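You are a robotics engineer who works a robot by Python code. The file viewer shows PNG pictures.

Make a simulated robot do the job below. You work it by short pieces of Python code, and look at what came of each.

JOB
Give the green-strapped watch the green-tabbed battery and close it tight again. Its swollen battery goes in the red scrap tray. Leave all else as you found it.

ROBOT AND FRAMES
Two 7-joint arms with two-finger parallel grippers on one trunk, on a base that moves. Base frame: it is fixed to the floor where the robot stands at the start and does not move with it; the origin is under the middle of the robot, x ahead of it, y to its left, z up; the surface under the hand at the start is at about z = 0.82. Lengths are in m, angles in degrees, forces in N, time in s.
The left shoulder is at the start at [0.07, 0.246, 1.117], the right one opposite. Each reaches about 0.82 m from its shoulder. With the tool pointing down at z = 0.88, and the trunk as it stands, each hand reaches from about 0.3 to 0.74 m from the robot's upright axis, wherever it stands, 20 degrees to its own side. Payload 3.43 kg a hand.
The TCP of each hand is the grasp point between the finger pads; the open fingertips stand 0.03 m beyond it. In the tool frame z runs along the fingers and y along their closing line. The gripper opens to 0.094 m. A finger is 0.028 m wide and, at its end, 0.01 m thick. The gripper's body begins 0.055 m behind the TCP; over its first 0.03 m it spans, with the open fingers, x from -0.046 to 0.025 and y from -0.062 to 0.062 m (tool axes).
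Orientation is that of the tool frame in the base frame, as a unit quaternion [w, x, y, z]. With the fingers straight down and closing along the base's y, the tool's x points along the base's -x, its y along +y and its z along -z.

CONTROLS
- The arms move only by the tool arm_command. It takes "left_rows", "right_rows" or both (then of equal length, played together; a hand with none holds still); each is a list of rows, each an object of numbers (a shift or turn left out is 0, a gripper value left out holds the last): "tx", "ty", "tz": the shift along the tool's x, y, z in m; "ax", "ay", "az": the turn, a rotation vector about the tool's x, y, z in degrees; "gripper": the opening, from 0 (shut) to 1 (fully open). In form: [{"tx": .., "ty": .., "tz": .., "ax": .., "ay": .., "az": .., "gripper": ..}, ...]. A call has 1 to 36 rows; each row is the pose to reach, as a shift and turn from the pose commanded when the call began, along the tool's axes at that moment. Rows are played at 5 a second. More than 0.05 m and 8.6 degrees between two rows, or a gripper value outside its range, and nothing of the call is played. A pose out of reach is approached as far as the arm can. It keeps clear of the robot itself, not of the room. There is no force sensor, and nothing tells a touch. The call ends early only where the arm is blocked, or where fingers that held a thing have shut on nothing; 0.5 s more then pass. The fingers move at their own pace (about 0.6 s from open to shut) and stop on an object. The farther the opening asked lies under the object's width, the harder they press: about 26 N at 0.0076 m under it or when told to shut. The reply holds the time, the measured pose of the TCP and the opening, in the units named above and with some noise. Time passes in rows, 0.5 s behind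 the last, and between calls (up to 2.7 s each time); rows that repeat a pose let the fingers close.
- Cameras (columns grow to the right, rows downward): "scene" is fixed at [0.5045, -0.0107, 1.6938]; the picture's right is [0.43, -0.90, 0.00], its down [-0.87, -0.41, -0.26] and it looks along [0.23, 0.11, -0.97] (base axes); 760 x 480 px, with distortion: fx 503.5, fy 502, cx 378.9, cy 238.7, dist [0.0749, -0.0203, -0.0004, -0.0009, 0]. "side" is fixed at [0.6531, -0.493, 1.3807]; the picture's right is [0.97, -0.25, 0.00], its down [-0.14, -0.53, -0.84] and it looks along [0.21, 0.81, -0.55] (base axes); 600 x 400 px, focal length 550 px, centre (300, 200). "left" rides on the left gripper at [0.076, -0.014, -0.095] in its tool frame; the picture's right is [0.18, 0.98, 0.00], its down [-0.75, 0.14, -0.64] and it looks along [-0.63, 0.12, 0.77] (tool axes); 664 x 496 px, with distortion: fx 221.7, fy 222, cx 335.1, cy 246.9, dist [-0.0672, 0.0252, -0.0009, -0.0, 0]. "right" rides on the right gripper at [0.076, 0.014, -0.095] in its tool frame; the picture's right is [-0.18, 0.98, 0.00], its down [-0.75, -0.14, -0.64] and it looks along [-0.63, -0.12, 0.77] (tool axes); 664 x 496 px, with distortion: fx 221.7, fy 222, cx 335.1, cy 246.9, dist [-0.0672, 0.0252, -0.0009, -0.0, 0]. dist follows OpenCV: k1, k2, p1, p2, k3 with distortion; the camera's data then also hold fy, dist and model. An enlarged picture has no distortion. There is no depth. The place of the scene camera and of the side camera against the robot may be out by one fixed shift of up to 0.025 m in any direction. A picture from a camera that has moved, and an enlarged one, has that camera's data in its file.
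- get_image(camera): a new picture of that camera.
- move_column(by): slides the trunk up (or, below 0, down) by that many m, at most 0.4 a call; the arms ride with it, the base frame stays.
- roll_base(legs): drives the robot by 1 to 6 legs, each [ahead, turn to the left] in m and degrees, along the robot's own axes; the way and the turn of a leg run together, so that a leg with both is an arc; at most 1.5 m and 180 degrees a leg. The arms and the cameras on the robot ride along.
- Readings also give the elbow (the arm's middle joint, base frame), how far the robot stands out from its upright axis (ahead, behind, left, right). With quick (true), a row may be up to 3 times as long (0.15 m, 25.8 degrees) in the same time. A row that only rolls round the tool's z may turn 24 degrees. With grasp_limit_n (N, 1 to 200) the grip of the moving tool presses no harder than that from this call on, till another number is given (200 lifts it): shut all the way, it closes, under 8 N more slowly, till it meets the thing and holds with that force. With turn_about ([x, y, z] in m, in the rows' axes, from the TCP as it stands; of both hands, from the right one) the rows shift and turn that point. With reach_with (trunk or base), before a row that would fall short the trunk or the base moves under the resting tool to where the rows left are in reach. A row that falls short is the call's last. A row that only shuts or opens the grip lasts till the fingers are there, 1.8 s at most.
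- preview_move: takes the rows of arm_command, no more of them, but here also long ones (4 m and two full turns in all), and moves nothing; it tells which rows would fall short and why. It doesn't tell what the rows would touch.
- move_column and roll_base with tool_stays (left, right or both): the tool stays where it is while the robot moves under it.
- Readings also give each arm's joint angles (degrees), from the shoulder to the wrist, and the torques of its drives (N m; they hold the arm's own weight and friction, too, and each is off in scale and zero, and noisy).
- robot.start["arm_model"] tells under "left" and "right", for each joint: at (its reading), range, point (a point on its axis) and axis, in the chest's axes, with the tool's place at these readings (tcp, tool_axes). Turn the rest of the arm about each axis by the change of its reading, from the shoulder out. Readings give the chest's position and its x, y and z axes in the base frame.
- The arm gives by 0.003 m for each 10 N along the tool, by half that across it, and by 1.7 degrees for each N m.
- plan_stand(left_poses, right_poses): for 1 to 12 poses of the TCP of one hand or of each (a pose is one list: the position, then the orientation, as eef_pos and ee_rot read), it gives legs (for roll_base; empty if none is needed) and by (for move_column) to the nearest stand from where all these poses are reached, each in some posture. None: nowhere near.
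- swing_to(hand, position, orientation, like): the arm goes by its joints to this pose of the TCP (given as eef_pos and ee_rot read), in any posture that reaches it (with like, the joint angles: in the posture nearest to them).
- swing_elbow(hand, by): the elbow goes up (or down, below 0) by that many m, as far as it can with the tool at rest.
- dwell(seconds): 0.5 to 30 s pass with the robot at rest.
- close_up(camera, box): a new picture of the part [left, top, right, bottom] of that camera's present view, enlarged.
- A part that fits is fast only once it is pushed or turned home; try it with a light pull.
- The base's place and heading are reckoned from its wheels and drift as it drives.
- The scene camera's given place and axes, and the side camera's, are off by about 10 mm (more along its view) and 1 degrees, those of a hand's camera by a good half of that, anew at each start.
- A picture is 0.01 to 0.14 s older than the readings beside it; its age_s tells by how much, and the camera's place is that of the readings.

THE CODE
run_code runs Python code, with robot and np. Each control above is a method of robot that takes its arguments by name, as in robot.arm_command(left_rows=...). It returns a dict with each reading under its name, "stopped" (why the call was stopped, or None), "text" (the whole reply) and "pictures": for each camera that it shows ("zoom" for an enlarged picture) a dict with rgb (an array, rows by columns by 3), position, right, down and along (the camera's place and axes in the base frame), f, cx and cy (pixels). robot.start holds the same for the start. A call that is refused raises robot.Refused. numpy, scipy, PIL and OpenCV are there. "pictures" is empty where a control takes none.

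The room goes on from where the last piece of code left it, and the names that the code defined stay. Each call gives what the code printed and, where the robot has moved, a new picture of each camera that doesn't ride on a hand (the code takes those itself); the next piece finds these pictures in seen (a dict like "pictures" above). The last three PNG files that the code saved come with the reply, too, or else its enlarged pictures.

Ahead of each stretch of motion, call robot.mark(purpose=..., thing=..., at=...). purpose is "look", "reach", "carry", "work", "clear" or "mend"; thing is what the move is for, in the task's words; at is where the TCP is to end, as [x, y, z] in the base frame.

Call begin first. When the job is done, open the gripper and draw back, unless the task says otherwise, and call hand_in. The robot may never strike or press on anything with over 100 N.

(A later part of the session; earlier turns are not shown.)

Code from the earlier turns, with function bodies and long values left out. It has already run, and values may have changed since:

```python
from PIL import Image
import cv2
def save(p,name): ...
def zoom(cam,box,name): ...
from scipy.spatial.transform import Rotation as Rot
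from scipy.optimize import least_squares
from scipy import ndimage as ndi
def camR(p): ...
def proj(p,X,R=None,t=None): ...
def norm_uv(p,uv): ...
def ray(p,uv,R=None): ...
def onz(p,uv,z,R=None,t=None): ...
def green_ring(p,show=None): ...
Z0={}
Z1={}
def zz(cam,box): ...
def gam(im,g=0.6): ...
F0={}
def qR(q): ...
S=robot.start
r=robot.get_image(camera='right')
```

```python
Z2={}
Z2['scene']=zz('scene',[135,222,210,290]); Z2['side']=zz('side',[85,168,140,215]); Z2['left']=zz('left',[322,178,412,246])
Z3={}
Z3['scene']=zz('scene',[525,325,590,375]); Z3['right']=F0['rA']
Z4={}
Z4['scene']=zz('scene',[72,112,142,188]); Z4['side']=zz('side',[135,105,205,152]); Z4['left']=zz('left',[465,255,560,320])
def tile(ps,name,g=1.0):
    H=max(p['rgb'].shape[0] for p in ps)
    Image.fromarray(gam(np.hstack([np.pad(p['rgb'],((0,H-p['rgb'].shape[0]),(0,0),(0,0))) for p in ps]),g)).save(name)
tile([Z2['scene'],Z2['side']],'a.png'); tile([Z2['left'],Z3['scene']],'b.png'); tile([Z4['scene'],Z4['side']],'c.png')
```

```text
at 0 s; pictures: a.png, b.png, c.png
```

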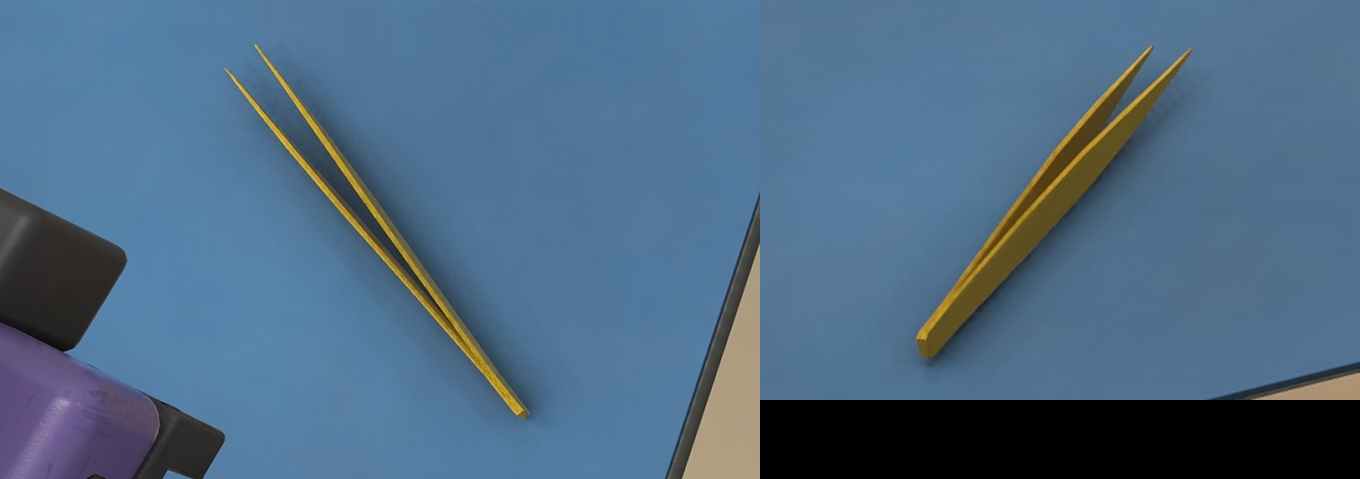

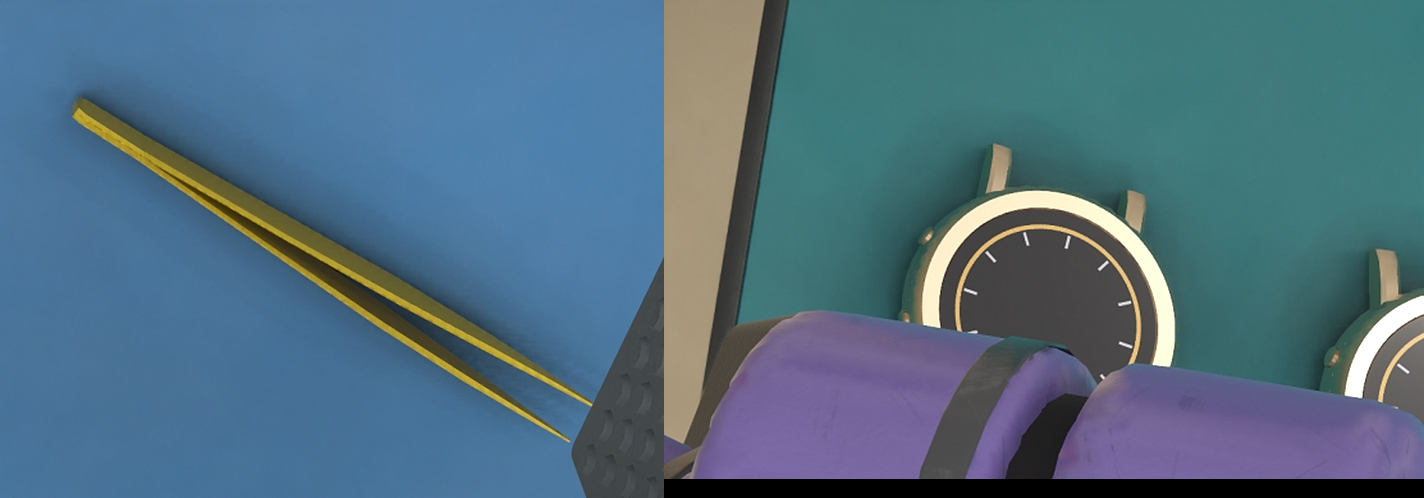

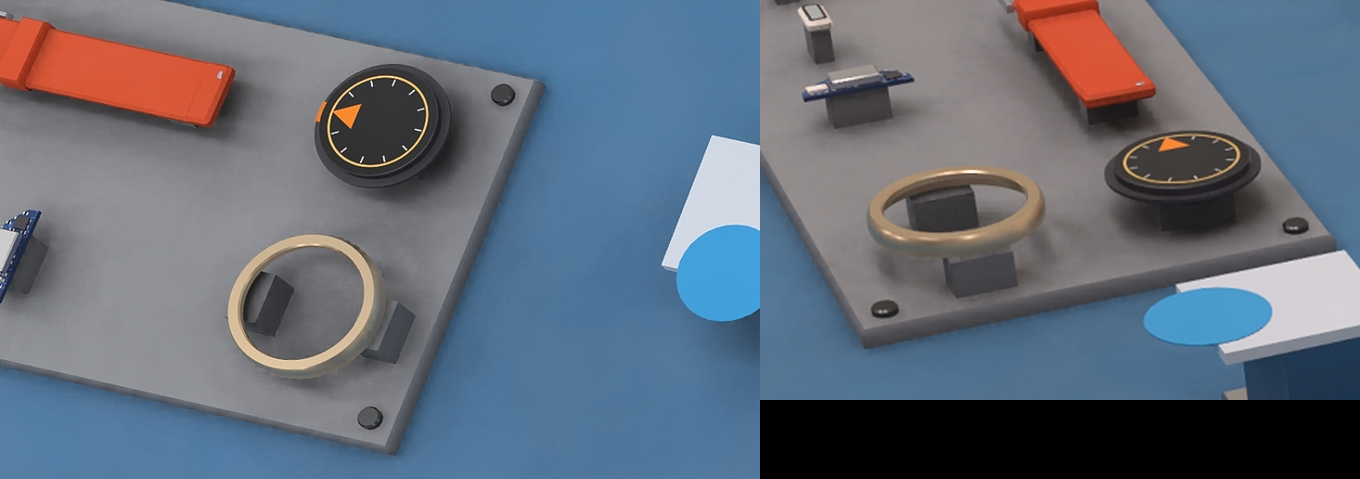

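```python
print(S['pictures'].keys())
def mount(h):
    s=1 if h=='right' else -1
    R=np.array([[-0.184*s,0.983,0],[-0.753,-0.141*s,-0.6428],[-0.632,-0.1185*s,0.766]]).T
    u,_,vt=np.linalg.svd(R); return u@vt,np.array([0.076,0.0142*s,-0.095])
OBS=[]  # (cam, stand, pic, name, uv, sigma)
def strip(p): return {k:v for k,v in p.items() if k!='rgb'}
def add(cam,stand,p,d,sig=1.5):
    for n,uv in d.items(): OBS.append((cam,stand,strip(p),n,np.array(uv,float),sig))
add('scene',0,Z0['scene'],dict(RC=(377,221),NL=(185,322.5),NR=(523,402),FL=(244,94.5),FR=(576.5,171.5),bFL=(274,93),bFR=(541.5,154.5),bNR=(490,376),bNL=(216.5,315)))
add('side',0,Z0['side'],dict(RC=(276.4,107.4),NR=(230,330),FR=(439.5,259),NL=(149,134),bNL=(153,109),bNR=(219,262),bFR=(420,196)))
add('right',0,Z0['right'],dict(RC=(409.6,349),NR=(116,246.5),NL=(547,93),bNR=(201,264),bNL=(560,140),bFR=(188,471)))
add('left',0,Z0['left'],dict(RC=(280.5,315),NR=(124,120.5),NL=(498,116),bNR=(99,170),bNL=(409,166),bFL=(553,358)))
add('scene',0,Z1['scene'],dict(sL=(179,101),sR=(625,198),pFL=(222,158),pFR=(282,169),pNR=(265,231),pNL=(205,217),tabL=(453,313),tabR=(490,320)))
add('side',0,Z1['side'],dict(sL=(290.5,79.5),sR=(436,282),pNL=(208,105),pNR=(225,129),pFR=(277,117),tabL=(250,220),tabR=(262,238)))
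add('right',0,Z1['right'],dict(sR=(113,377.5),pNR=(506,234),pNL=(569,217),pFR=(484,275),tabL=(322,273),tabR=(282,282)))
add('scene',0,Z2['scene'],dict(yA=(225,68),yB=(255,44),yE=(522,413)),2.5)
add('side',0,Z2['side'],dict(yA=(393,46),yB=(432,48),yE=(163,339)),2.5)
add('left',0,Z2['left'],dict(yB=(570,442),yE=(75,113)),2.5)
add('scene',0,Z3['scene'],dict(tw=(384,315)),3); add('right',0,Z3['right'],dict(tw=(542,171)),3)
add('scene',0,Z4['scene'],dict(gF=(502,94),gN=(369,417),gD=(378,121)))
add('side',0,Z4['side'],dict(gF=(536,223),gN=(125,306),gD=(421,159)))
add('right',0,F0['rA'],{'F+-':(307,85),'F--':(405,277)},3); add('right',0,F0['rB'],{'F++':(253,88),'F-+':(247,318)},3)
add('left',0,F0['lA'],{'F+-':(389,85),'F--':(392,293)},3); add('left',0,F0['lB'],{'F++':(332,68),'F-+':(246,247)},3)
GAP={('right',0):0.094,('left',0):0.094}
SAMEZ=[['NL','NR','FL','FR'],['bNL','bNR','bFL','bFR'],['sL','sR','gF','gN'],['pFL','pFR','pNR','pNL'],['tabL','tabR'],['yA','yB']]
CAL={}; PTS={}; STD={}
def campose(cam,p,d=None,e=None):
    d=CAL[cam] if d is None else d
    R=camR(p); t=np.array(p['position'],float)
    if e is not None: R=Rot.from_rotvec(e[:3]).as_matrix()@R; t=t+e[3:]
    return R@Rot.from_rotvec(d[:3]).as_matrix(), t+R@d[3:]
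def BA(verbose=True):
    global FING
    cams=['scene','side','left','right']
    names=sorted({o[3] for o in OBS if o[3][:2] not in('F+','F-')})
    stands=sorted({(o[0],o[1]) for o in OBS if o[0] in('left','right')})
    for n in names:
        if n not in PTS:
            o=[o for o in OBS if o[3]==n][-1]; PTS[n]=onz(o[2],o[4],0.84)[0]
    x0=np.r_[np.concatenate([CAL.get(c,np.zeros(6)) for c in cams]),np.zeros(3),np.concatenate([STD.get(s,np.zeros(6)) for s in stands]),np.concatenate([PTS[n] for n in names])]
    groups={}
    for o in OBS: groups.setdefault((o[0],o[1],o[2]['f'],o[2]['cx'],o[2]['cy']),[]).append(o)
    def un(x):
        return dict(zip(cams,x[:24].reshape(4,6))),x[24:27],dict(zip(stands,x[27:27+6*len(stands)].reshape(-1,6))),dict(zip(names,x[27+6*len(stands):].reshape(-1,3)))
    def res(x,det=False):
        C,fg,E,P=un(x); r=[]; dd=[]
        for k,os_ in groups.items():
            cam,st=k[:2]; p=os_[0][2]; e=E.get((cam,st))
            R,t=campose(cam,p,C[cam],e); X=[]
            for o in os_:
                n=o[3]
                if n[:2] in('F+','F-'):
                    Xt=np.array([(1 if n[1]=='+' else -1)*(0.014+fg[0]),(1 if n[2]=='+' else -1)*(GAP[(cam,st)]/2+fg[1]),0.03+fg[2]])
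                    Rm,tm=mount(cam); R0,t0=campose(cam,p,np.zeros(6),e)
                    X.append(t0+R0@(Rm.T@(Xt-tm)))
                else: X.append(P[n])
            d=proj(p,np.array(X),R,t)-np.array([o[4] for o in os_])
            r.append((d/np.array([o[5] for o in os_])[:,None]).ravel())
            if det: dd+=[(cam,st,o[3],di.round(1)) for o,di in zip(os_,d) if np.abs(di).max()>1.6*o[5]]
        if det: return dd
        for c in cams:
            f=c in('scene','side'); r.append(C[c][:3]/np.radians(1 if f else .6)); r.append(C[c][3:]/(np.array([.018,.018,.025]) if f else np.array([.005,.005,.008])))
        for s in stands: r.append(E[s][:3]/np.radians(.1)); r.append(E[s][3:]/.0004)
        r.append(fg/np.array([.001,.001,.0005]))
        for g in SAMEZ:
            z=np.array([P[n][2] for n in g if n in P]); r.append((z-z.mean())/.0001)
        return np.concatenate(r)
    s=least_squares(res,x0,x_scale=0.001,loss='soft_l1',f_scale=2)
    C,FING,E,P=un(s.x); CAL.update(C); PTS.update(P); STD.update(E)
    sd=un(np.sqrt(np.diag(np.linalg.inv(s.jac.T@s.jac))))
    if verbose:
        print('cost',s.cost,len(s.fun)-len(s.x),'fing',(FING*1000).round(2))
        for c in cams: print(c,np.degrees(C[c][:3]).round(2),(C[c][3:]*1000).round(1),'+-',np.degrees(sd[0][c][:3]).round(2),(sd[0][c][3:]*1000).round(1))
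        for k in stands: print(k,np.degrees(E[k][:3]).round(2),(E[k][3:]*1000).round(2))
        for n in names: print(n,(P[n]*1000).round(1),(sd[3][n]*1000).round(1))
        print(res(s.x,True))
np.set_printoptions(suppress=True,linewidth=160)
BA()
```

```text
dict_keys(['scene', 'right', 'left', 'side'])
cost 13.407133596151091 94 fing [-0.2   0.62 -0.04]
scene [ 0.83 -1.18  0.2 ] [-5.8 -7.3  3.9] +- [0.46 0.29 0.16] [4.5 6.6 2.9]
side [ 0.07 -0.04  0.01] [ 7.1  9.8 15.5] +- [0.16 0.15 0.24] [3.  2.8 2.9]
left [ 0.04  0.01 -0.5 ] [-2.4  1.6  1.1] +- [0.32 0.2  0.13] [0.6 1.  2.8]
right [-0.2  -0.49  0.62] [ 3.  -2.6 10.1] +- [0.3  0.18 0.14] [0.5 0.9 2.6]
('left', 0) [-0.    0.01  0.01] [-0.01 -0.   -0.03]
('right', 0) [-0.01 -0.02 -0.02] [ 0.   -0.    0.04]
FL [667.5 135.  826.5] [2.1 0.9 3. ]
FR [683.4  58.8 826.5] [2.1 0.8 3. ]
NL [614.6 123.8 826.5] [1.9 0.7 3. ]
NR [630.6  47.6 826.5] [2.  0.7 3. ]
RC [648.8  91.3 857.1] [1.9 0.7 2.9]
bFL [667.9 126.7 842.1] [2.  0.8 3. ]
bFR [680.7  66.3 842. ] [2.1 0.8 3. ]
bNL [617.4 116.2 842. ] [1.9 0.7 2.9]
bNR [630.3  55.7 842.1] [1.9 0.7 3. ]
gD [694.  663.  838.8] [2.6 2.6 3.5]
gF [720.5 643.7 826. ] [2.6 2.3 3.3]
gN [615.1 621.8 826. ] [2.4 2.1 3.3]
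pFL [744.9 294.4 834.9] [2.3 1.3 3.2]
pFR [747.4 283.5 834.9] [2.3 1.2 3.2]
pNL [733.3 291.8 834.9] [2.3 1.2 3.2]
pNR [735.5 280.8 835. ] [2.3 1.2 3.2]
sL [754.  310.1 826. ] [2.4 1.3 3.3]
sR [771.8 226.  826. ] [2.4 1.2 3.2]
tabL [735.2 241.2 838.5] [2.3 1.1 3.2]
tabR [736.7 234.3 838.5] [2.3 1.1 3.2]
tw [ 661.5 -233.6  832.4] [2.4 1.6 4. ]
yA [561.8 495.8 824.3] [2.1 1.6 3.2]
yB [570.6 492.3 824.3] [2.1 1.5 3.2]
yE [517.3 379.1 826.5] [1.9 0.9 3.1]
[]
at 0 s; pictures: none, as the robot has not moved
```

```python
def cp(cam,p,st=None): return campose(cam,p,None,STD.get((cam,st)))
def P2(cam,p,X,st=None): R,t=cp(cam,p,st); return proj(p,X,R,t)
def OZ(cam,p,uv,z,st=None): R,t=cp(cam,p,st); return onz(p,uv,z,R,t)
def circ(c,r,z,n=120): a=np.linspace(0,2*np.pi,n,endpoint=False); return np.c_[c[0]+r*np.cos(a),c[1]+r*np.sin(a),np.full(n,z)]
def tri(L):
    A=np.zeros((3,3)); b=np.zeros(3); rs=[]
    for cam,p,uv,*st in L:
        R,t=cp(cam,p,st[0] if st else None); d=ray(p,uv,R)[0]; M=np.eye(3)-np.outer(d,d); A+=M; b+=M@t; rs.append((M,t))
    X=np.linalg.solve(A,b); return X,[round(1000*np.linalg.norm(M@(X-t)),2) for M,t in rs]
def over(cam,p,sets,st=None,g=1.0):
    im=np.ascontiguousarray(gam(p['rgb'],g)); cols=[(255,0,0),(0,255,255),(255,255,0),(255,0,255),(0,0,255),(0,255,0)]
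    for i,X in enumerate(sets):
        for u,v in P2(cam,p,X,st):
            if abs(u)<3000 and abs(v)<3000: cv2.circle(im,(int(round(u*8)),int(round(v*8))),6,cols[i%6],-1,cv2.LINE_AA,3)
    return {'rgb':im}
FULL={}
def zat(cam,X,half):
    p=robot.get_image(camera=cam)['pictures'][cam]; FULL[cam]=p
    R,t=cp(cam,p); u,v=proj(p,X,R,t)[0]; h=half*p['f']/((X-t)@R[:,2]); H,W=p['rgb'].shape[:2]; w=h*W/H
    return zz(cam,[max(0,u-w),max(0,v-h),min(W,u+w),min(H,v+h)])
RC=PTS['RC']
HD=np.arctan2(*(PTS['FL']+PTS['FR']-PTS['NL']-PTS['NR'])[[1,0]]); print(np.degrees(HD))
print('bezel top outer',np.linalg.norm(np.diff(OZ('scene',Z0['scene'],[(279,221),(476,221)],RC[2]),axis=0)))
print('bezel inner',np.linalg.norm(np.diff(OZ('scene',Z0['scene'],[(293,221),(462,221)],RC[2]),axis=0)))
print('green',np.linalg.norm(np.diff(OZ('scene',Z0['scene'],[(310,221),(444.6,221)],RC[2]),axis=0)))
W={c:zat(c,RC-[0,0,.004],.026) for c in('scene','side','right','left')}
sets=[circ(RC,.0147,RC[2]),circ(RC,.0215,RC[2]-.0003),circ(RC,.0228,RC[2]-.0015),circ(RC,.0228,RC[2]-.005)]
tile([over(c,W[c],sets,0) for c in('scene','side')],'a.png'); tile([over(c,W[c],sets,0,.7) for c in('right','left')],'b.png')
gD=PTS['gD']
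sets=[circ(gD,.0147,gD[2]),circ(gD,.018,gD[2]),circ(gD,.0205,gD[2]-.003)]
G={c:zat(c,gD,.028) for c in('scene','side')}
tile([over(c,G[c],sets,0,.6) for c in('scene','side')],'c.png')
```

```text
11.921939182840786
bezel top outer 0.04303271850169231
bezel inner 0.03691639021890483
green 0.02940210989702827
at 0 s; pictures: a.png, b.png, c.png
```

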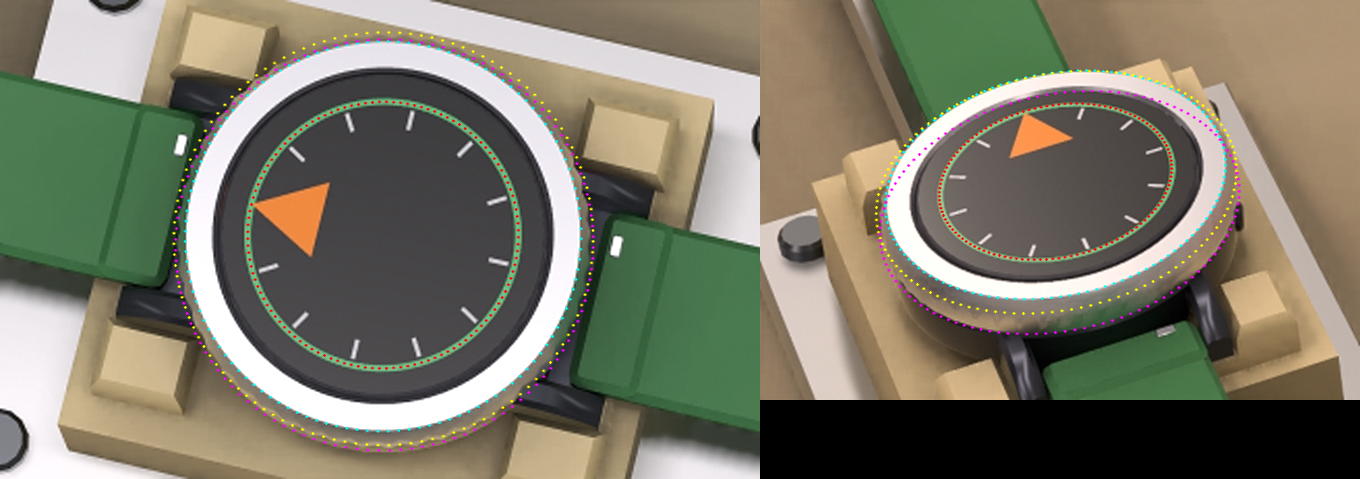

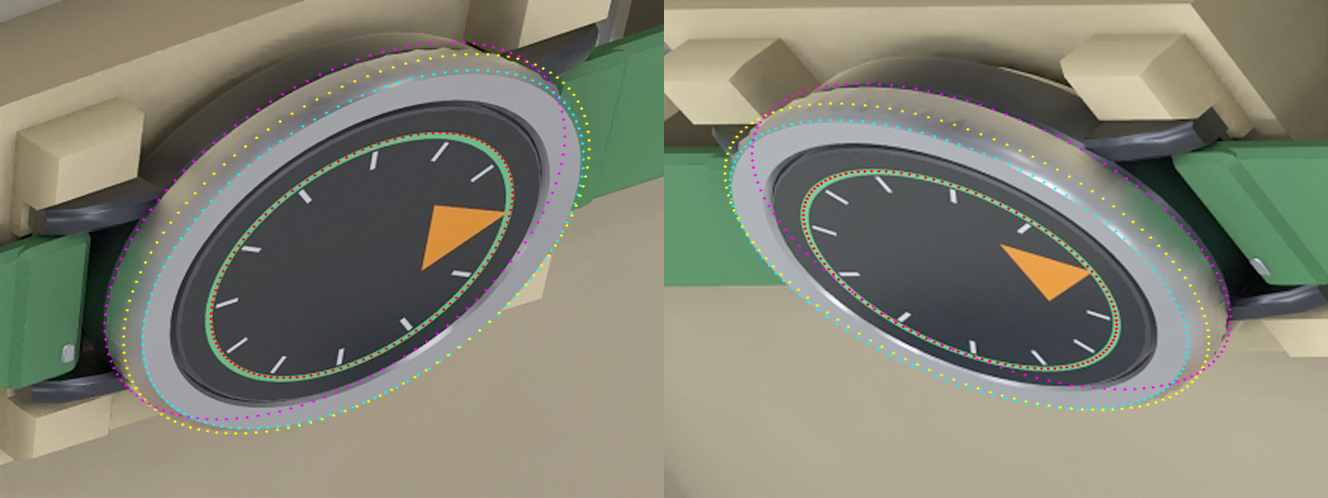

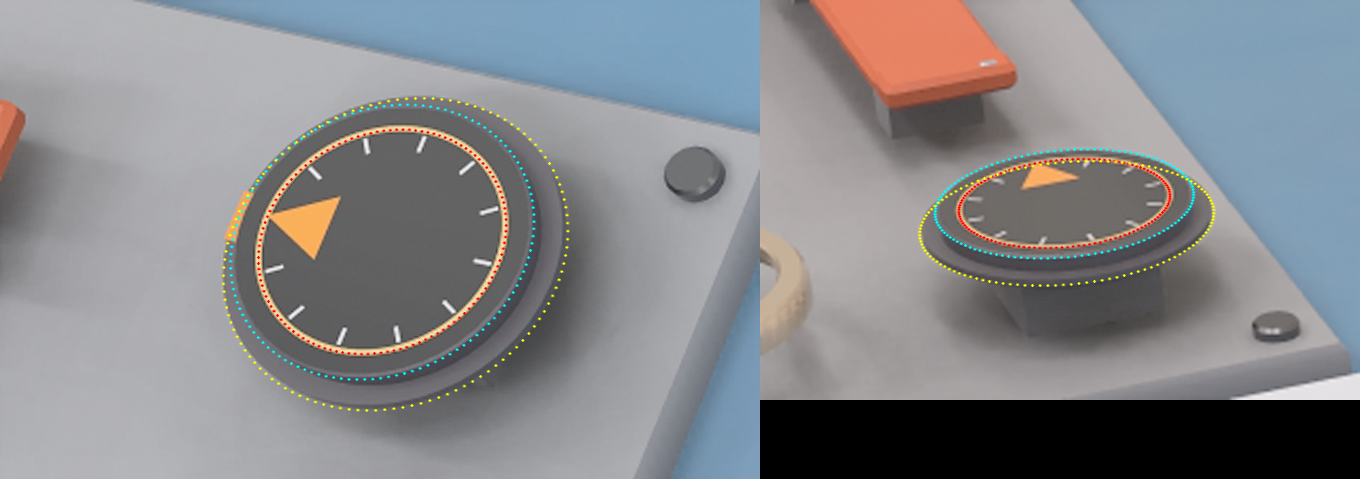

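```python
Xb=OZ('scene',FULL['scene'],(25,214),0.853)[0]; print(Xb)
B={c:zat(c,Xb,.03) for c in('scene','side','left')}
tile([B['scene'],B['side']],'a.png',.6); tile([B['left']],'b.png',.6)
U=np.array([np.cos(HD),np.sin(HD),0]); V=np.array([-np.sin(HD),np.cos(HD),0])
def uvz(X): X=np.atleast_2d(X); d=X-PTS['RC']; return (np.c_[d@U,d@V,X[:,2]]*1000).round(1)
print('tray',uvz(OZ('scene',FULL['scene'],[(388,159),(455,167),(448,211),(383,203)],0.845)))
print('edge',uvz(OZ('scene',FULL['scene'],[(208,315),(465,379),(315,450),(250,478),(370,478)],0.82)))
print('base',OZ('scene',FULL['scene'],[(318,450),(250,478),(370,478)],0.3))
print('board',uvz(OZ('scene',FULL['scene'],[(310,128),(530,173)],0.82)))
print('tweezers',uvz(OZ('scene',FULL['scene'],[(446,271),(481,217)],0.825)))
print({n:uvz(PTS[n])[0].tolist() for n in('pFL','pNR','tabL','tabR','sL','sR','NL','FR')})
Image.fromarray(FULL['scene']['rgb']).resize((1520,960)).save('c.png')
```

```text
[0.49759105 0.68801099 0.853     ]
tray [[224.4  29.5 845. ]
 [235.9 -92.3 845. ]
 [150.5 -96.7 845. ]
 [139.3  18.7 845. ]]
edge [[-120.   267.1  820. ]
 [-122.8 -182.2  820. ]
 [-284.6   30.   820. ]
 [-346.1  118.2  820. ]
 [-303.1  -64.9  820. ]]
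base [[ 0.28076599  0.09292296  0.3       ]
 [ 0.15239493  0.21732532  0.3       ]
 [ 0.27985249 -0.0544195   0.3       ]]
board [[ 264.8  192.4  820. ]
 [ 265.8 -229.4  820. ]]
tweezers [[  47.8 -116.   825. ]
 [ 159.7 -157.3  825. ]]
{'pFL': [136.0, 178.9, 834.9], 'pNR': [124.0, 167.5, 835.0], 'tabL': [115.6, 128.8, 838.5], 'tabR': [115.6, 121.8, 838.5], 'sL': [148.2, 192.4, 826.0], 'sR': [148.3, 106.4, 826.0], 'NL': [-26.7, 38.9, 826.5], 'FR': [27.2, -39.0, 826.5]}
at 0 s; pictures: a.png, b.png, c.png
```

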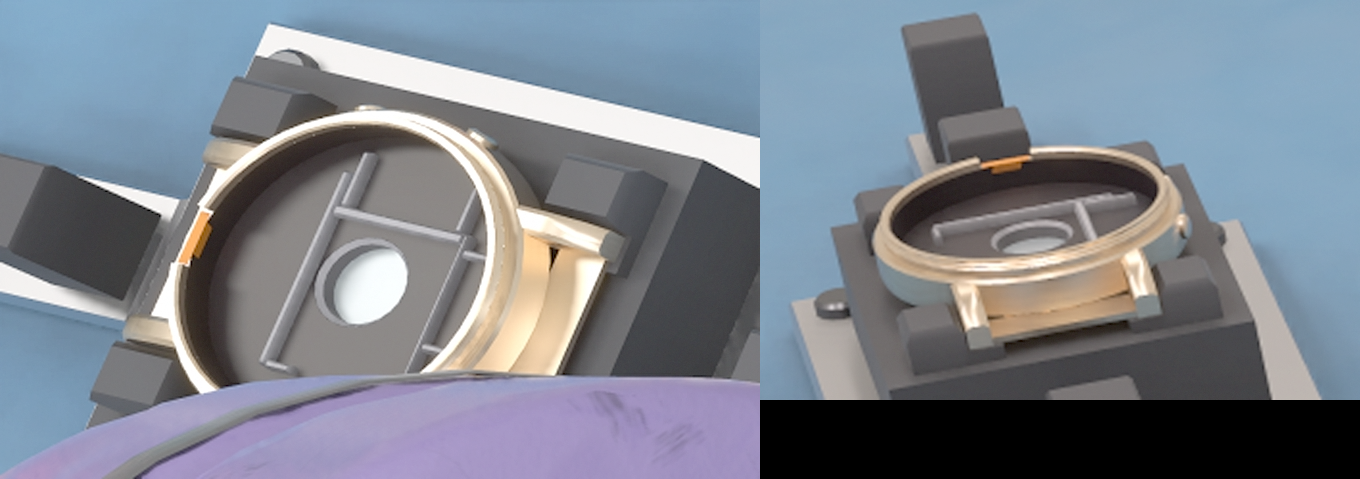

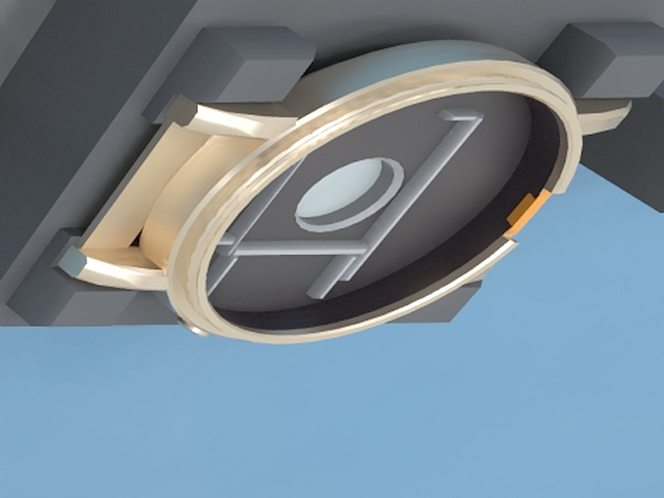

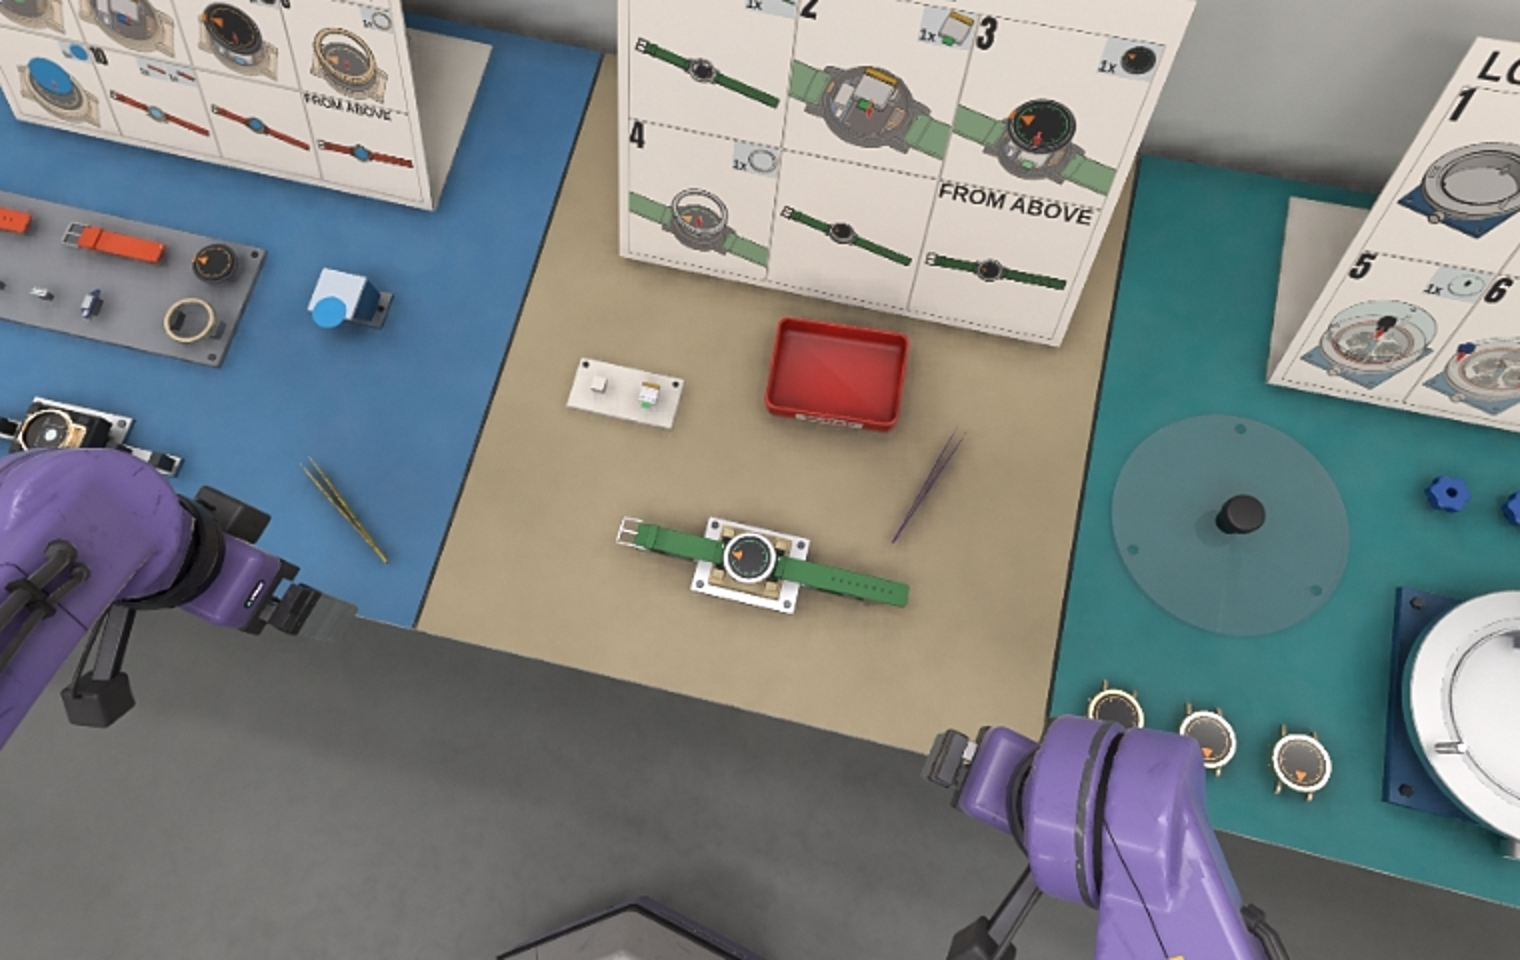

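```python
for n,a,b,c in [('railN',(264,360),(177,229),(478,117)),('railF',(370,154),(370,196),(313,297)),('n1',(171,263),(219,159),(566,192)),('n2',(200,208),(268,152),(519,245)),('hole',(361,282),(272,238),(349,195))]:
    X,e=tri([('scene',B['scene'],a),('side',B['side'],b),('left',B['left'],c,0)]); print(n,uvz(X),e)
    if n=='hole': Hc=X
for n,a,b in [('peg',(439,343),(226,226)),('peg2',(481,156),(360,159)),('strapdot',(493,227),(332,184))]:
    X,e=tri([('scene',Z0['scene'],a),('side',Z0['side'],b)]); print(n,uvz(X),e)
def Rdown(yaw,tilt=0):
    # yaw: deg about base z (0: closing along base y, camera toward robot); tilt: about tool y
    return Rot.from_euler('z',yaw,degrees=True).as_matrix()@np.diag([-1.,1,-1])@Rot.from_euler('y',tilt,degrees=True).as_matrix()
def Rq(R): q=Rot.from_matrix(R).as_quat(); return [q[3],q[0],q[1],q[2]]
def Wp(u,v,z): X=PTS['RC']+U*u+V*v; X[2]=z; return X
hd=np.degrees(HD)
def pose(X,R): return [float(a) for a in list(X)+Rq(R)]
pw=pose(Wp(0,0,.883),Rdown(hd)); pb=pose(Wp(.13,.125,.863),Rdown(hd)); pt=pose(Wp(.18,-.03,.86),Rdown(hd))
print(robot.plan_stand(left_poses=[pw,pb,pt])['text'])
print(robot.plan_stand(left_poses=[pw,pb,pt],right_poses=[pw])['text'])
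print(robot.plan_stand(right_poses=[pw,pb,pt],left_poses=[pw])['text'])
```

```text
railN [[-41.5 625.1 848.1]] [np.float64(0.26), np.float64(0.08), np.float64(0.19)]
railF [[-13.6 622.4 848.9]] [np.float64(0.33), np.float64(0.31), np.float64(0.14)]
n1 [[-32.8 638.6 852.2]] [np.float64(0.22), np.float64(0.1), np.float64(0.29)]
n2 [[-25.5 637.3 852.8]] [np.float64(0.11), np.float64(0.49), np.float64(0.5)]
hole [[-29.  618.3 847. ]] [np.float64(0.16), np.float64(0.13), np.float64(0.08)]
peg [[-20.3 -18.4 840.8]] [np.float64(0.07), np.float64(0.07)]
peg2 [[ 18.1 -18.2 848.8]] [np.float64(2.89), np.float64(2.89)]
strapdot [[  6.1 -24.5 849. ]] [np.float64(0.0), np.float64(0.0)]
legs: [[0.3, 0.0]]
by: 0.0
legs: [[0.3, 0.0]]
by: 0.0
legs: [[0.0, 14.0], [0.3092, 0.0], [0.0, 1.0]]
by: 0.0
at 0 s; pictures: scene, side
```

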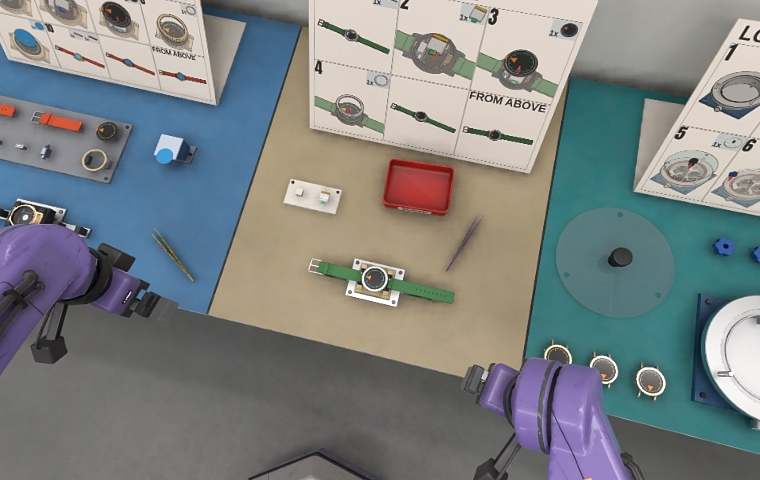

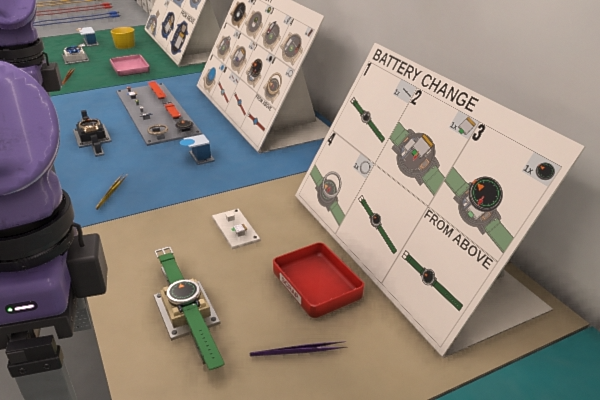

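```python
AM=S['arm_model']
def fk(h,q,full=False):
    m=AM[h]; R=np.eye(3); t=np.zeros(3); pts=[]; axs=[]
    for i in range(7):
        a=np.array(m['axis'][i]); a=a/np.linalg.norm(a); p=np.array(m['point'][i])
        pts.append(R@p+t); axs.append(R@a)
        Ri=Rot.from_rotvec(a*np.radians(q[i]-m['at'][i])).as_matrix()
        t=t+R@(p-Ri@p); R=R@Ri
    X=R@np.array(m['tcp'])+t; Rt=R@np.array(m['tool_axes']).T
    return (X,Rt,np.array(pts),np.array(axs)) if full else (X,Rt)
def jac(h,q):
    X,R,p,a=fk(h,q,True); return np.vstack([np.cross(a,X-p).T,a.T])
def ik(h,q,X,R,base=(0,0,0),zc=1.117):
    Rb=Rot.from_euler('z',base[2],degrees=True).as_matrix(); X=Rb.T@(X-[base[0],base[1],zc]); R=Rb.T@R
    q=np.array(q,float); rg=np.array(AM[h]['range'])
    for it in range(40):
        x,r=fk(h,q); e=np.r_[X-x,.2*Rot.from_matrix(R@r.T).as_rotvec()]
        if np.linalg.norm(e)<1e-5: break
        J=jac(h,q); J[3:]*=.2
        q=np.clip(q+np.degrees(J.T@np.linalg.solve(J@J.T+1e-5*np.eye(6),e)).clip(-10,10),rg[:,0],rg[:,1])
    return q,np.linalg.norm(e)
def simpath(h,q,way,base):
    for a,b in zip(way[:-1],way[1:]):
        m=0
        for s in np.linspace(0,1,15):
            q,e=ik(h,q,a[0]+(b[0]-a[0])*s,Rdown(a[1]+(b[1]-a[1])*s,a[2]+(b[2]-a[2])*s),base); m=max(m,e)
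        print(h,uvz(b[0])[0],round(b[1]),b[2],q.round(0),round(m,4))
    return q
print(Rdown(hd-180,35).round(2))
for base in [(0.2,0.021,12),(0.22,0.0,0)]:
    print(base)
    simpath('left',S['left_joint angles'],[(np.array(S['left_eef_pos']),0,0),(Wp(0,0,.883),hd-90,0),(Wp(0,0,.883),hd-180,0),(Wp(0,0,.883),hd+90,0),(Wp(-.06,.12,.85),hd+90,0)],base)
    simpath('right',S['right_joint angles'],[(np.array(S['right_eef_pos']),0,0),(Wp(-.03,0,.92),hd-180,35),(Wp(0,0,.88),hd-180,35),(Wp(.17,-.04,.87),hd-180,35),(Wp(.125,.125,.868),hd-180,35)],base)
```

```text
[[ 0.8   0.21  0.56]
 [ 0.17 -0.98  0.12]
 [ 0.57  0.   -0.82]]
(0.2, 0.021, 12)
left [  0.   0. 883.] -78 0 [141. -23.  27.  94.  11. -49. -41.] 0.0433
left [  0.   0. 883.] -168 0 [ 130.   -7.   40.   94.  -21.  -55. -107.] 0.0
left [  0.   0. 883.] 102 0 [141. -23.  27.  94.  11. -49. 139.] 0.0002
left [-60. 120. 850.] 102 0 [146. -13.  21. 120.   2. -28. 126.] 0.0
right [-30.  -0. 920.] -168 35 [128.  13.  54. 127.  50.  71.  99.] 0.0
right [  0.   0. 880.] -168 35 [122.  11.  50. 121.  45.  68. 100.] 0.0
right [170. -40. 870.] -168 35 [112.  13.  47.  89.  59.  52.  74.] 0.0
right [125. 125. 868.] -168 35 [107. -11.  53.  73.  63.  63.  76.] 0.0
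(0.22, 0.0, 0)
left [  0.   0. 883.] -78 0 [151. -23.  15. 114.  32. -40. -61.] 0.0299
left [  0.   0. 883.] -168 0 [ 145.   -6.   23.  114.   -5.  -38. -124.] 0.0
left [  0.   0. 883.] 102 0 [151. -23.  15. 114.  32. -40. 119.] 0.0001
left [-60. 120. 850.] 102 0 [152. -10.   8. 136.  24. -18.  99.] 0.0
right [-30.  -0. 920.] -168 35 [169. -23.  49. 117. 110.  16. 104.] 0.0676
right [  0.   0. 880.] -168 35 [142. -23.  46. 109.  74.  37. 112.] 0.0009
right [170. -40. 870.] -168 35 [118. -17.  35.  74.  93.  36.  69.] 0.0
right [125. 125. 868.] -168 35 [ 87. -23.  74.  52.  40.  77.  55.] 0.0309
at 0 s; pictures: none, as the robot has not moved
```

```python
robot.mark(purpose='reach',thing='green-strapped watch',at=[float(a) for a in Wp(0,0,.883)])
r=robot.roll_base(legs=[[0.19,12]],tool_stays='right'); print(r['text']); LAST=r
```

```text
clock: 4.8
left_eef_pos: [0.5655, 0.4849, 0.9905]
left_ee_rot: [-0.001, -0.105, 0.994, 0.001]
left_finger_gap: 0.0939
left_joint angles: [154.5, -3.0, -23.4, 106.9, 32.2, -60.4, -14.0]
left_joint torques: [13.91, -1.53, -1.49, -6.06, -0.02, 0.1, -0.08]
left_elbow: [0.353, 0.301, 1.3656]
right_eef_pos: [0.5559, -0.1479, 1.0253]
right_ee_rot: [0.0, 0.0, 1.0, 0.002]
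right_finger_gap: 0.0939
right_joint angles: [169.9, 66.6, 29.7, 140.2, 87.8, 100.3, -142.1]
right_joint torques: [6.45, -5.79, 5.39, -4.52, 0.1, 0.36, 0.12]
right_elbow: [0.4113, -0.4491, 1.2397]
trunk travel left (down, up): [-0.697, 0.143]
robot x, y, heading: [0.1883, 0.02, 12.0]
stands out: [0.519, 0.272, 0.439, 0.582]
chest position: [0.1897, 0.019, 1.1164]
chest axes: [[0.9779, 0.2091, -0.0002], [-0.2091, 0.9779, 0.0], [0.0002, 0.0, 1.0]]
at 5 s; pictures: scene, side
```

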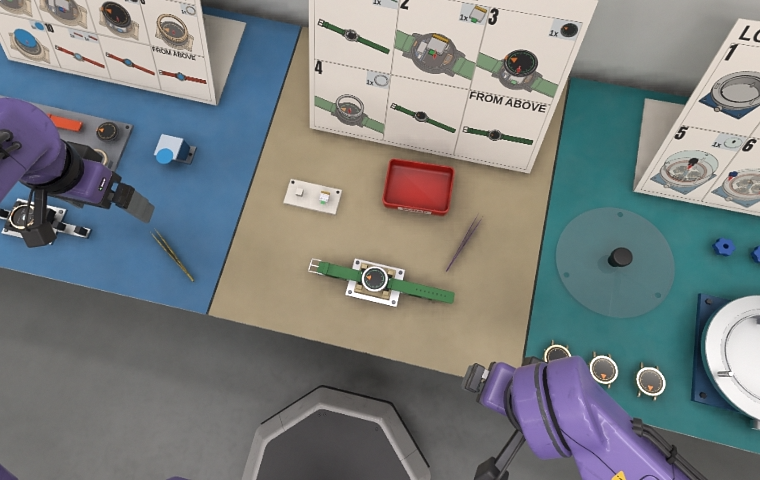

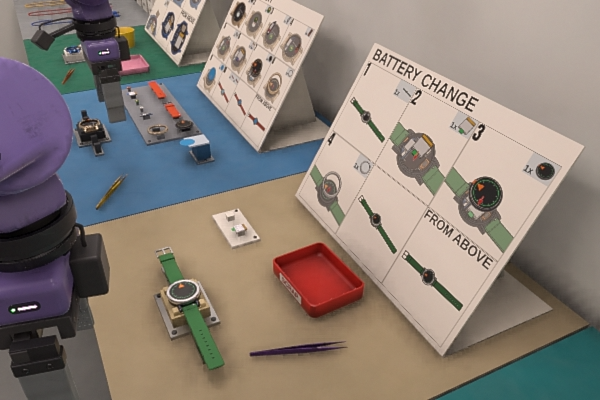

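```python
def cross(im,uv,col=(255,0,0),s=9,g=3):
    u,v=[int(round(a)) for a in uv]
    for dx,dy in((1,0),(-1,0),(0,1),(0,-1)): cv2.line(im,(u+g*dx,v+g*dy),(u+s*dx,v+s*dy),col,1)
def marks(cam,p,st=None,g=.8,extra={}):
    im=np.ascontiguousarray(gam(p['rgb'],g)); R,t=cp(cam,p,st)
    for n,X in {**PTS,**extra}.items():
        if (X-t)@R[:,2]<0.02: continue
        uv=P2(cam,p,X,st)[0]
        if 0<uv[0]<im.shape[1] and 0<uv[1]<im.shape[0]:
            cross(im,uv); cv2.putText(im,n,(int(uv[0])+8,int(uv[1])-8),0,.4,(255,0,0),1); print(cam,n,uv.round(1),end='; ')
    print(); return {'rgb':im}
def tips(X,R,gap): return {'T'+('+' if a>0 else '-')+('+' if b>0 else '-'):np.array(X)+R@[a*(.014+FING[0]),b*(gap/2+FING[1]),.03+FING[2]] for a in(1,-1) for b in(1,-1)}
A1=zz('right',[470,132,570,210]); A2=zat('left',Wp(0,0,.845),.05)
tile([marks('right',A1),marks('left',A2)],'a.png')
T=tips(r['left_eef_pos'],qR(r['left_ee_rot']),.094)
A3=zat('side',(T['T+-']+T['T--'])/2,.03); A4=zat('scene',(T['T+-']+T['T--'])/2,.03)
tile([marks('side',A3,extra=T),marks('scene',A4,extra=T)],'b.png')
A5=zat('left',PTS['yA'],.03);A6=zat('left',PTS['gN'],.03)
tile([marks('left',A5),marks('left',A6)],'c.png')
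print(green_ring(A1))
```

```text
Traceback (most recent call last):
  File "code21", line 14, in <module>
    A1=zz('right',[470,132,570,210]); A2=zat('left',Wp(0,0,.845),.05)
                                         ~~~^^^^^^^^^^^^^^^^^^^^^^^^^
  File "code16", line 21, in zat
    return zz(cam,[max(0,u-w),max(0,v-h),min(W,u+w),min(H,v+h)])
  File "code13", line 2, in zz
    def zz(cam,box): return robot.close_up(camera=cam,box=[int(round(b)) for b in box])['pictures']['zoom']
                            ~~~~~~~~~~~~~~^^^^^^^^^^^^^^^^^^^^^^^^^^^^^^^^^^^^^^^^^^^^^
Refused: -208 is not a number from 0 to 664
at 5 s; pictures: 075_zoom.png
```

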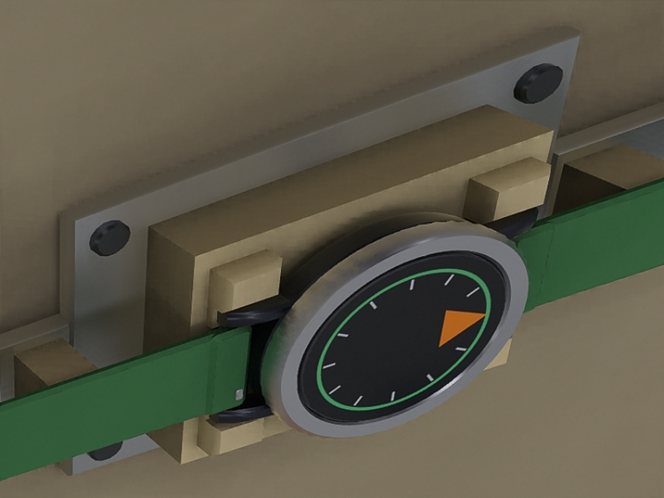

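```python
A5=zat('left',PTS['yA'],.03);A6=zat('left',PTS['gN'],.03);A7=zat('left',PTS['yE'],.03)
tile([marks('right',A1),marks('left',A7)],'a.png')
T=tips(LAST['left_eef_pos'],qR(LAST['left_ee_rot']),.094)
A3=zat('side',(T['T+-']+T['T--'])/2,.05); A4=zat('scene',(T['T+-']+T['T--'])/2,.03)
tile([marks('side',A3,extra=T),marks('scene',A4,extra=T)],'b.png')
tile([marks('left',A5),marks('left',A6)],'c.png')
print(green_ring(A1))
```

```text
right FL [500.7 326.8]; right FR [116.9 451.6]; right NL [552.9  88.1]; right NR [122.5 243.7]; right RC [416.5 345.1]; right bFL [512.2 366.2]; right bFR [193.1 468.3]; right bNL [566.4 134.7]; right bNR [207.2 262.3]; 
left yE [330.  246.7]; 
side gN [520.2 341.3]; side T++ [176.5  75.8]; side T+- [243.3 211.3]; side T-+ [281.3  57.9]; side T-- [355.2 190.5]; 
scene yA [425.4 461.4]; scene yB [477.4 419.3]; scene T+- [340.5 345.5]; scene T-- [417.7 141.3]; 
left yA [332.4 254. ]; left yB [278.5 308.3]; 
left gN [331.6 249.6]; 
((403.25616455078125, 339.19415283203125), (104.73838806152344, 192.70652770996094), 55.862979888916016)
at 5 s; pictures: a.png, b.png, c.png
```

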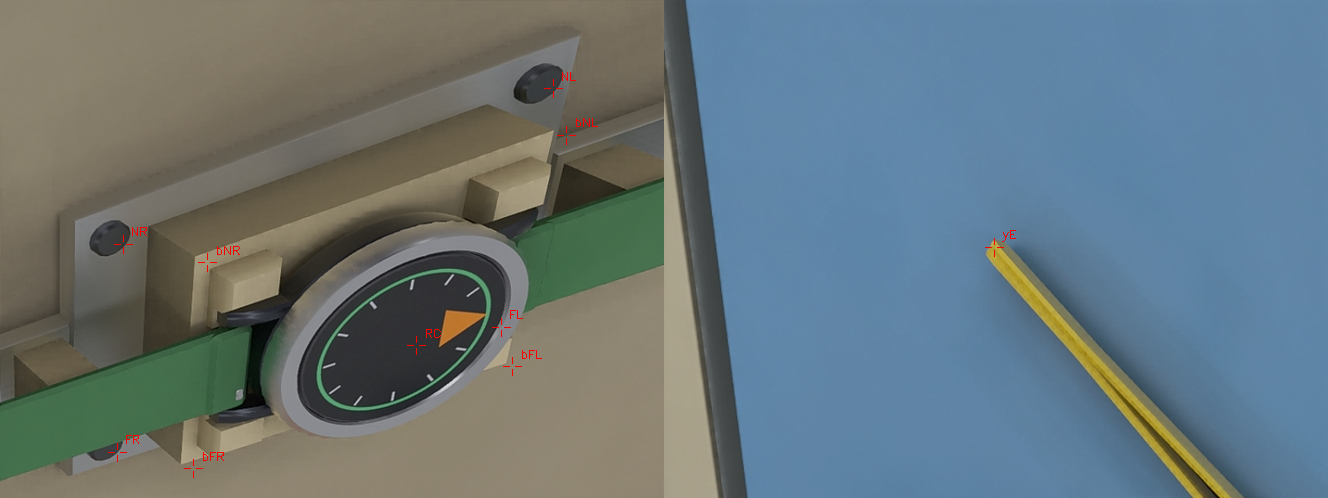

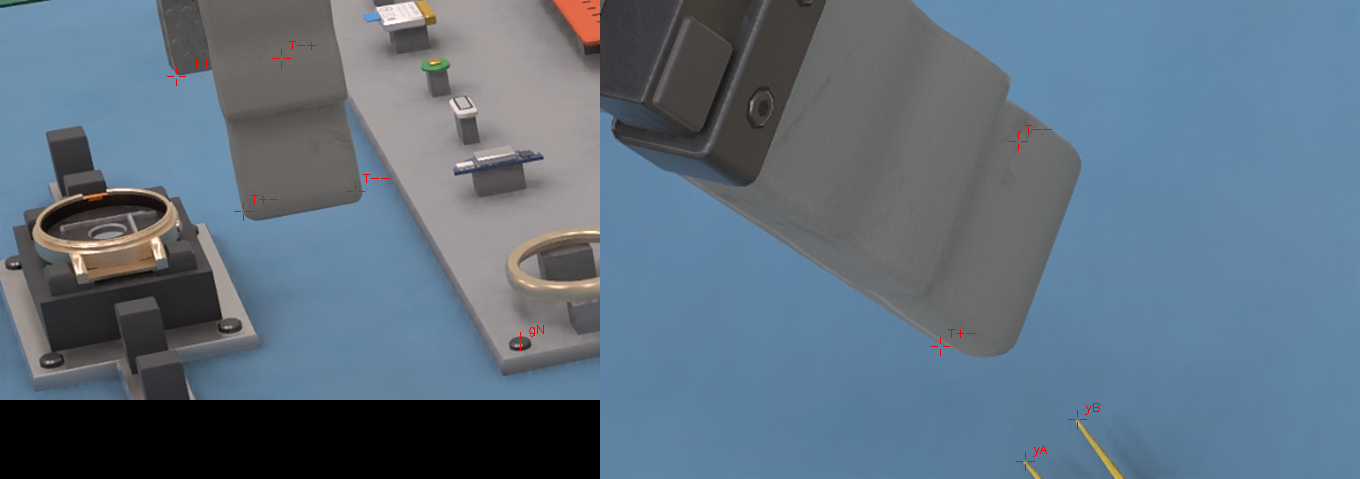

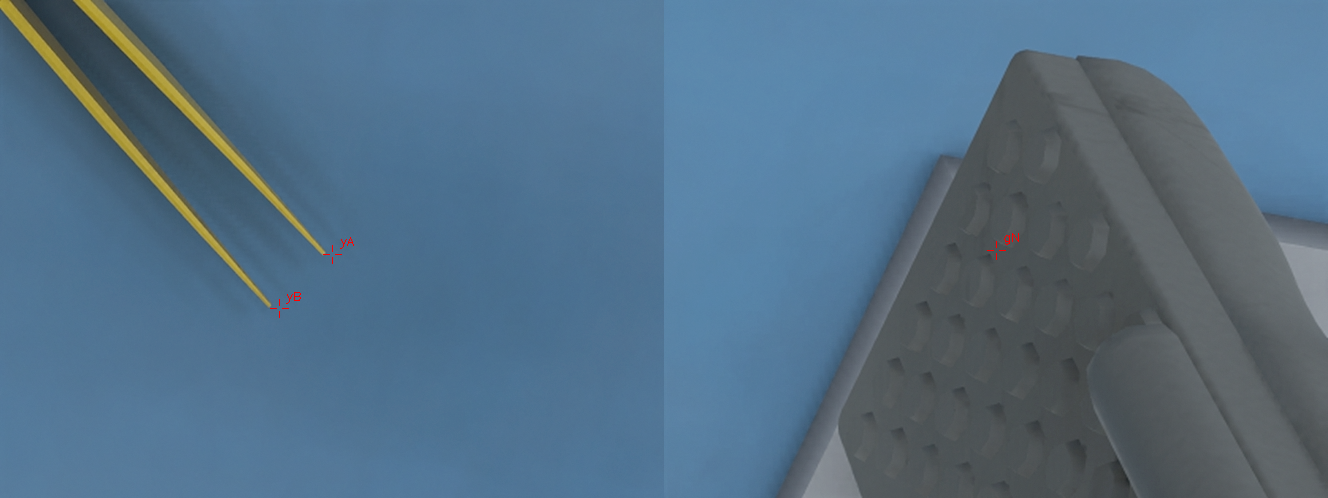

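```python
add('right',1,A1,dict(RC=(403.3,341),NR=(110,239),NL=(540,85),bNR=(194.5,256.5),bNL=(553,131),bFR=(182,463)))
add('left',1,A5,dict(yA=(324,254),yB=(271,306)),2.5); add('left',1,A7,dict(yE=(326,252)),3)
CMD={h:[np.array(LAST[h+'_eef_pos']),None,1.0] for h in('left','right')}
CMD['left'][1]=Rdown(12.05); CMD['right'][1]=Rdown(0)
PAR={'left':[12.05,0.],'right':[0.,0.]}   # yaw, tilt as commanded
LOG=[]
def mkrows(h,way,v=0.035,w=7.5,ease=True,hold=0,nmin=1,blend=0):
    # way: list of (X, yaw, tilt, gripper)
    P=np.array([list(CMD[h][0])+PAR[h]+[CMD[h][2]]]+[list(a[0])+list(a[1:]) for a in way],float)
    def cost(P):
        d=np.diff(P,axis=0); return np.r_[0,np.cumsum(np.maximum(np.maximum(np.linalg.norm(d[:,:3],axis=1)/v,np.hypot(d[:,3],d[:,4])/w),1e-6))]
    L=cost(P)
    if blend:
        s=np.linspace(0,L[-1],400); Q=np.array([np.interp(s,L,P[:,i]) for i in range(6)]).T
        k=min(399,int(4*blend/L[-1]*400)+1); Qp=np.vstack([2*Q[0]-Q[k:0:-1],Q,2*Q[-1]-Q[-2:-k-2:-1]])
        P=ndi.gaussian_filter1d(Qp,k/4,axis=0)[k:k+400]; P[0]=Q[0]; P[-1]=Q[-1]; L=cost(P)
    n=max(nmin,int(np.ceil(L[-1]+(2 if ease else 0))))
    sp=np.ones(n)
    if ease and n>=4: sp[[0,-1]]=1/3; sp[[1,-2]]=2/3
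    elif ease and n==3: sp[[0,-1]]=.5
    s=np.cumsum(sp)/sp.sum()*L[-1]
    Q=np.array([np.interp(s,L,P[:,i]) for i in range(6)]).T
    Q=np.vstack([Q]+[Q[-1:]]*hold)
    return torows(h,Q),Q
def torows(h,Q):
    X0,R0,g=CMD[h]; rows=[]
    for q in Q:
        t=R0.T@(q[:3]-X0); a=np.degrees(Rot.from_matrix(R0.T@Rdown(q[3],q[4])).as_rotvec())
        row={k:round(float(x),6) for k,x in zip(('tx','ty','tz','ax','ay','az'),np.r_[t,a])}
        if abs(q[5]-g)>1e-6: row['gripper']=float(np.clip(q[5],0,1)); g=q[5]
        rows.append(row)
    return rows
def play(plan,**kw):
    global LAST
    r=robot.arm_command(**{h+'_rows':p[0] for h,p in plan.items()},**kw); LAST=r
    if r['stopped']: print('STOPPED',r['stopped']); print(r['text'])
    for h,(rows,Q) in plan.items():
        q=Q[-1]; CMD[h]=[q[:3].copy(),Rdown(q[3],q[4]),q[5]]; PAR[h]=[q[3],q[4]]
        e=(np.array(r[h+'_eef_pos'])-q[:3])*1000; er=np.degrees(Rot.from_matrix(qR(r[h+'_ee_rot'])@CMD[h][1].T).as_rotvec())
        LOG.append((h,q.copy(),{k:v for k,v in r.items() if k!='pictures'}))
        print(h,'t',r['clock'],'cmd',uvz(q[:3])[0],q[3:].round(2),'err mm',e.round(1),'deg',er.round(2),'gap',r[h+'_finger_gap'],'\n   q',r[h+'_joint angles'],'tau',r[h+'_joint torques'],'chest z',r['chest position'][2])
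    return r
def go(h,way,lim=None,**kw):
    return play({h:mkrows(h,way,**kw)},**({} if lim is None else {'grasp_limit_n':lim}))
def mark(p,thing,X): robot.mark(purpose=p,thing=thing,at=[round(float(a),4) for a in X])
pl=mkrows('left',[(Wp(0,0,.915),hd-180,0,.62)],w=8.3)
print(len(pl[0])); print(robot.preview_move(left_rows=pl[0])['text'])
```

```text
24
left hand would fall short: row 24 (row 24: the arm would meet the robot's body; short by 0.001 m and 66.0 degrees; another posture of the arm reaches the last pose; with reach_with the robot looks for a place from which the rows are in reach)
at 5 s; pictures: scene, side
```

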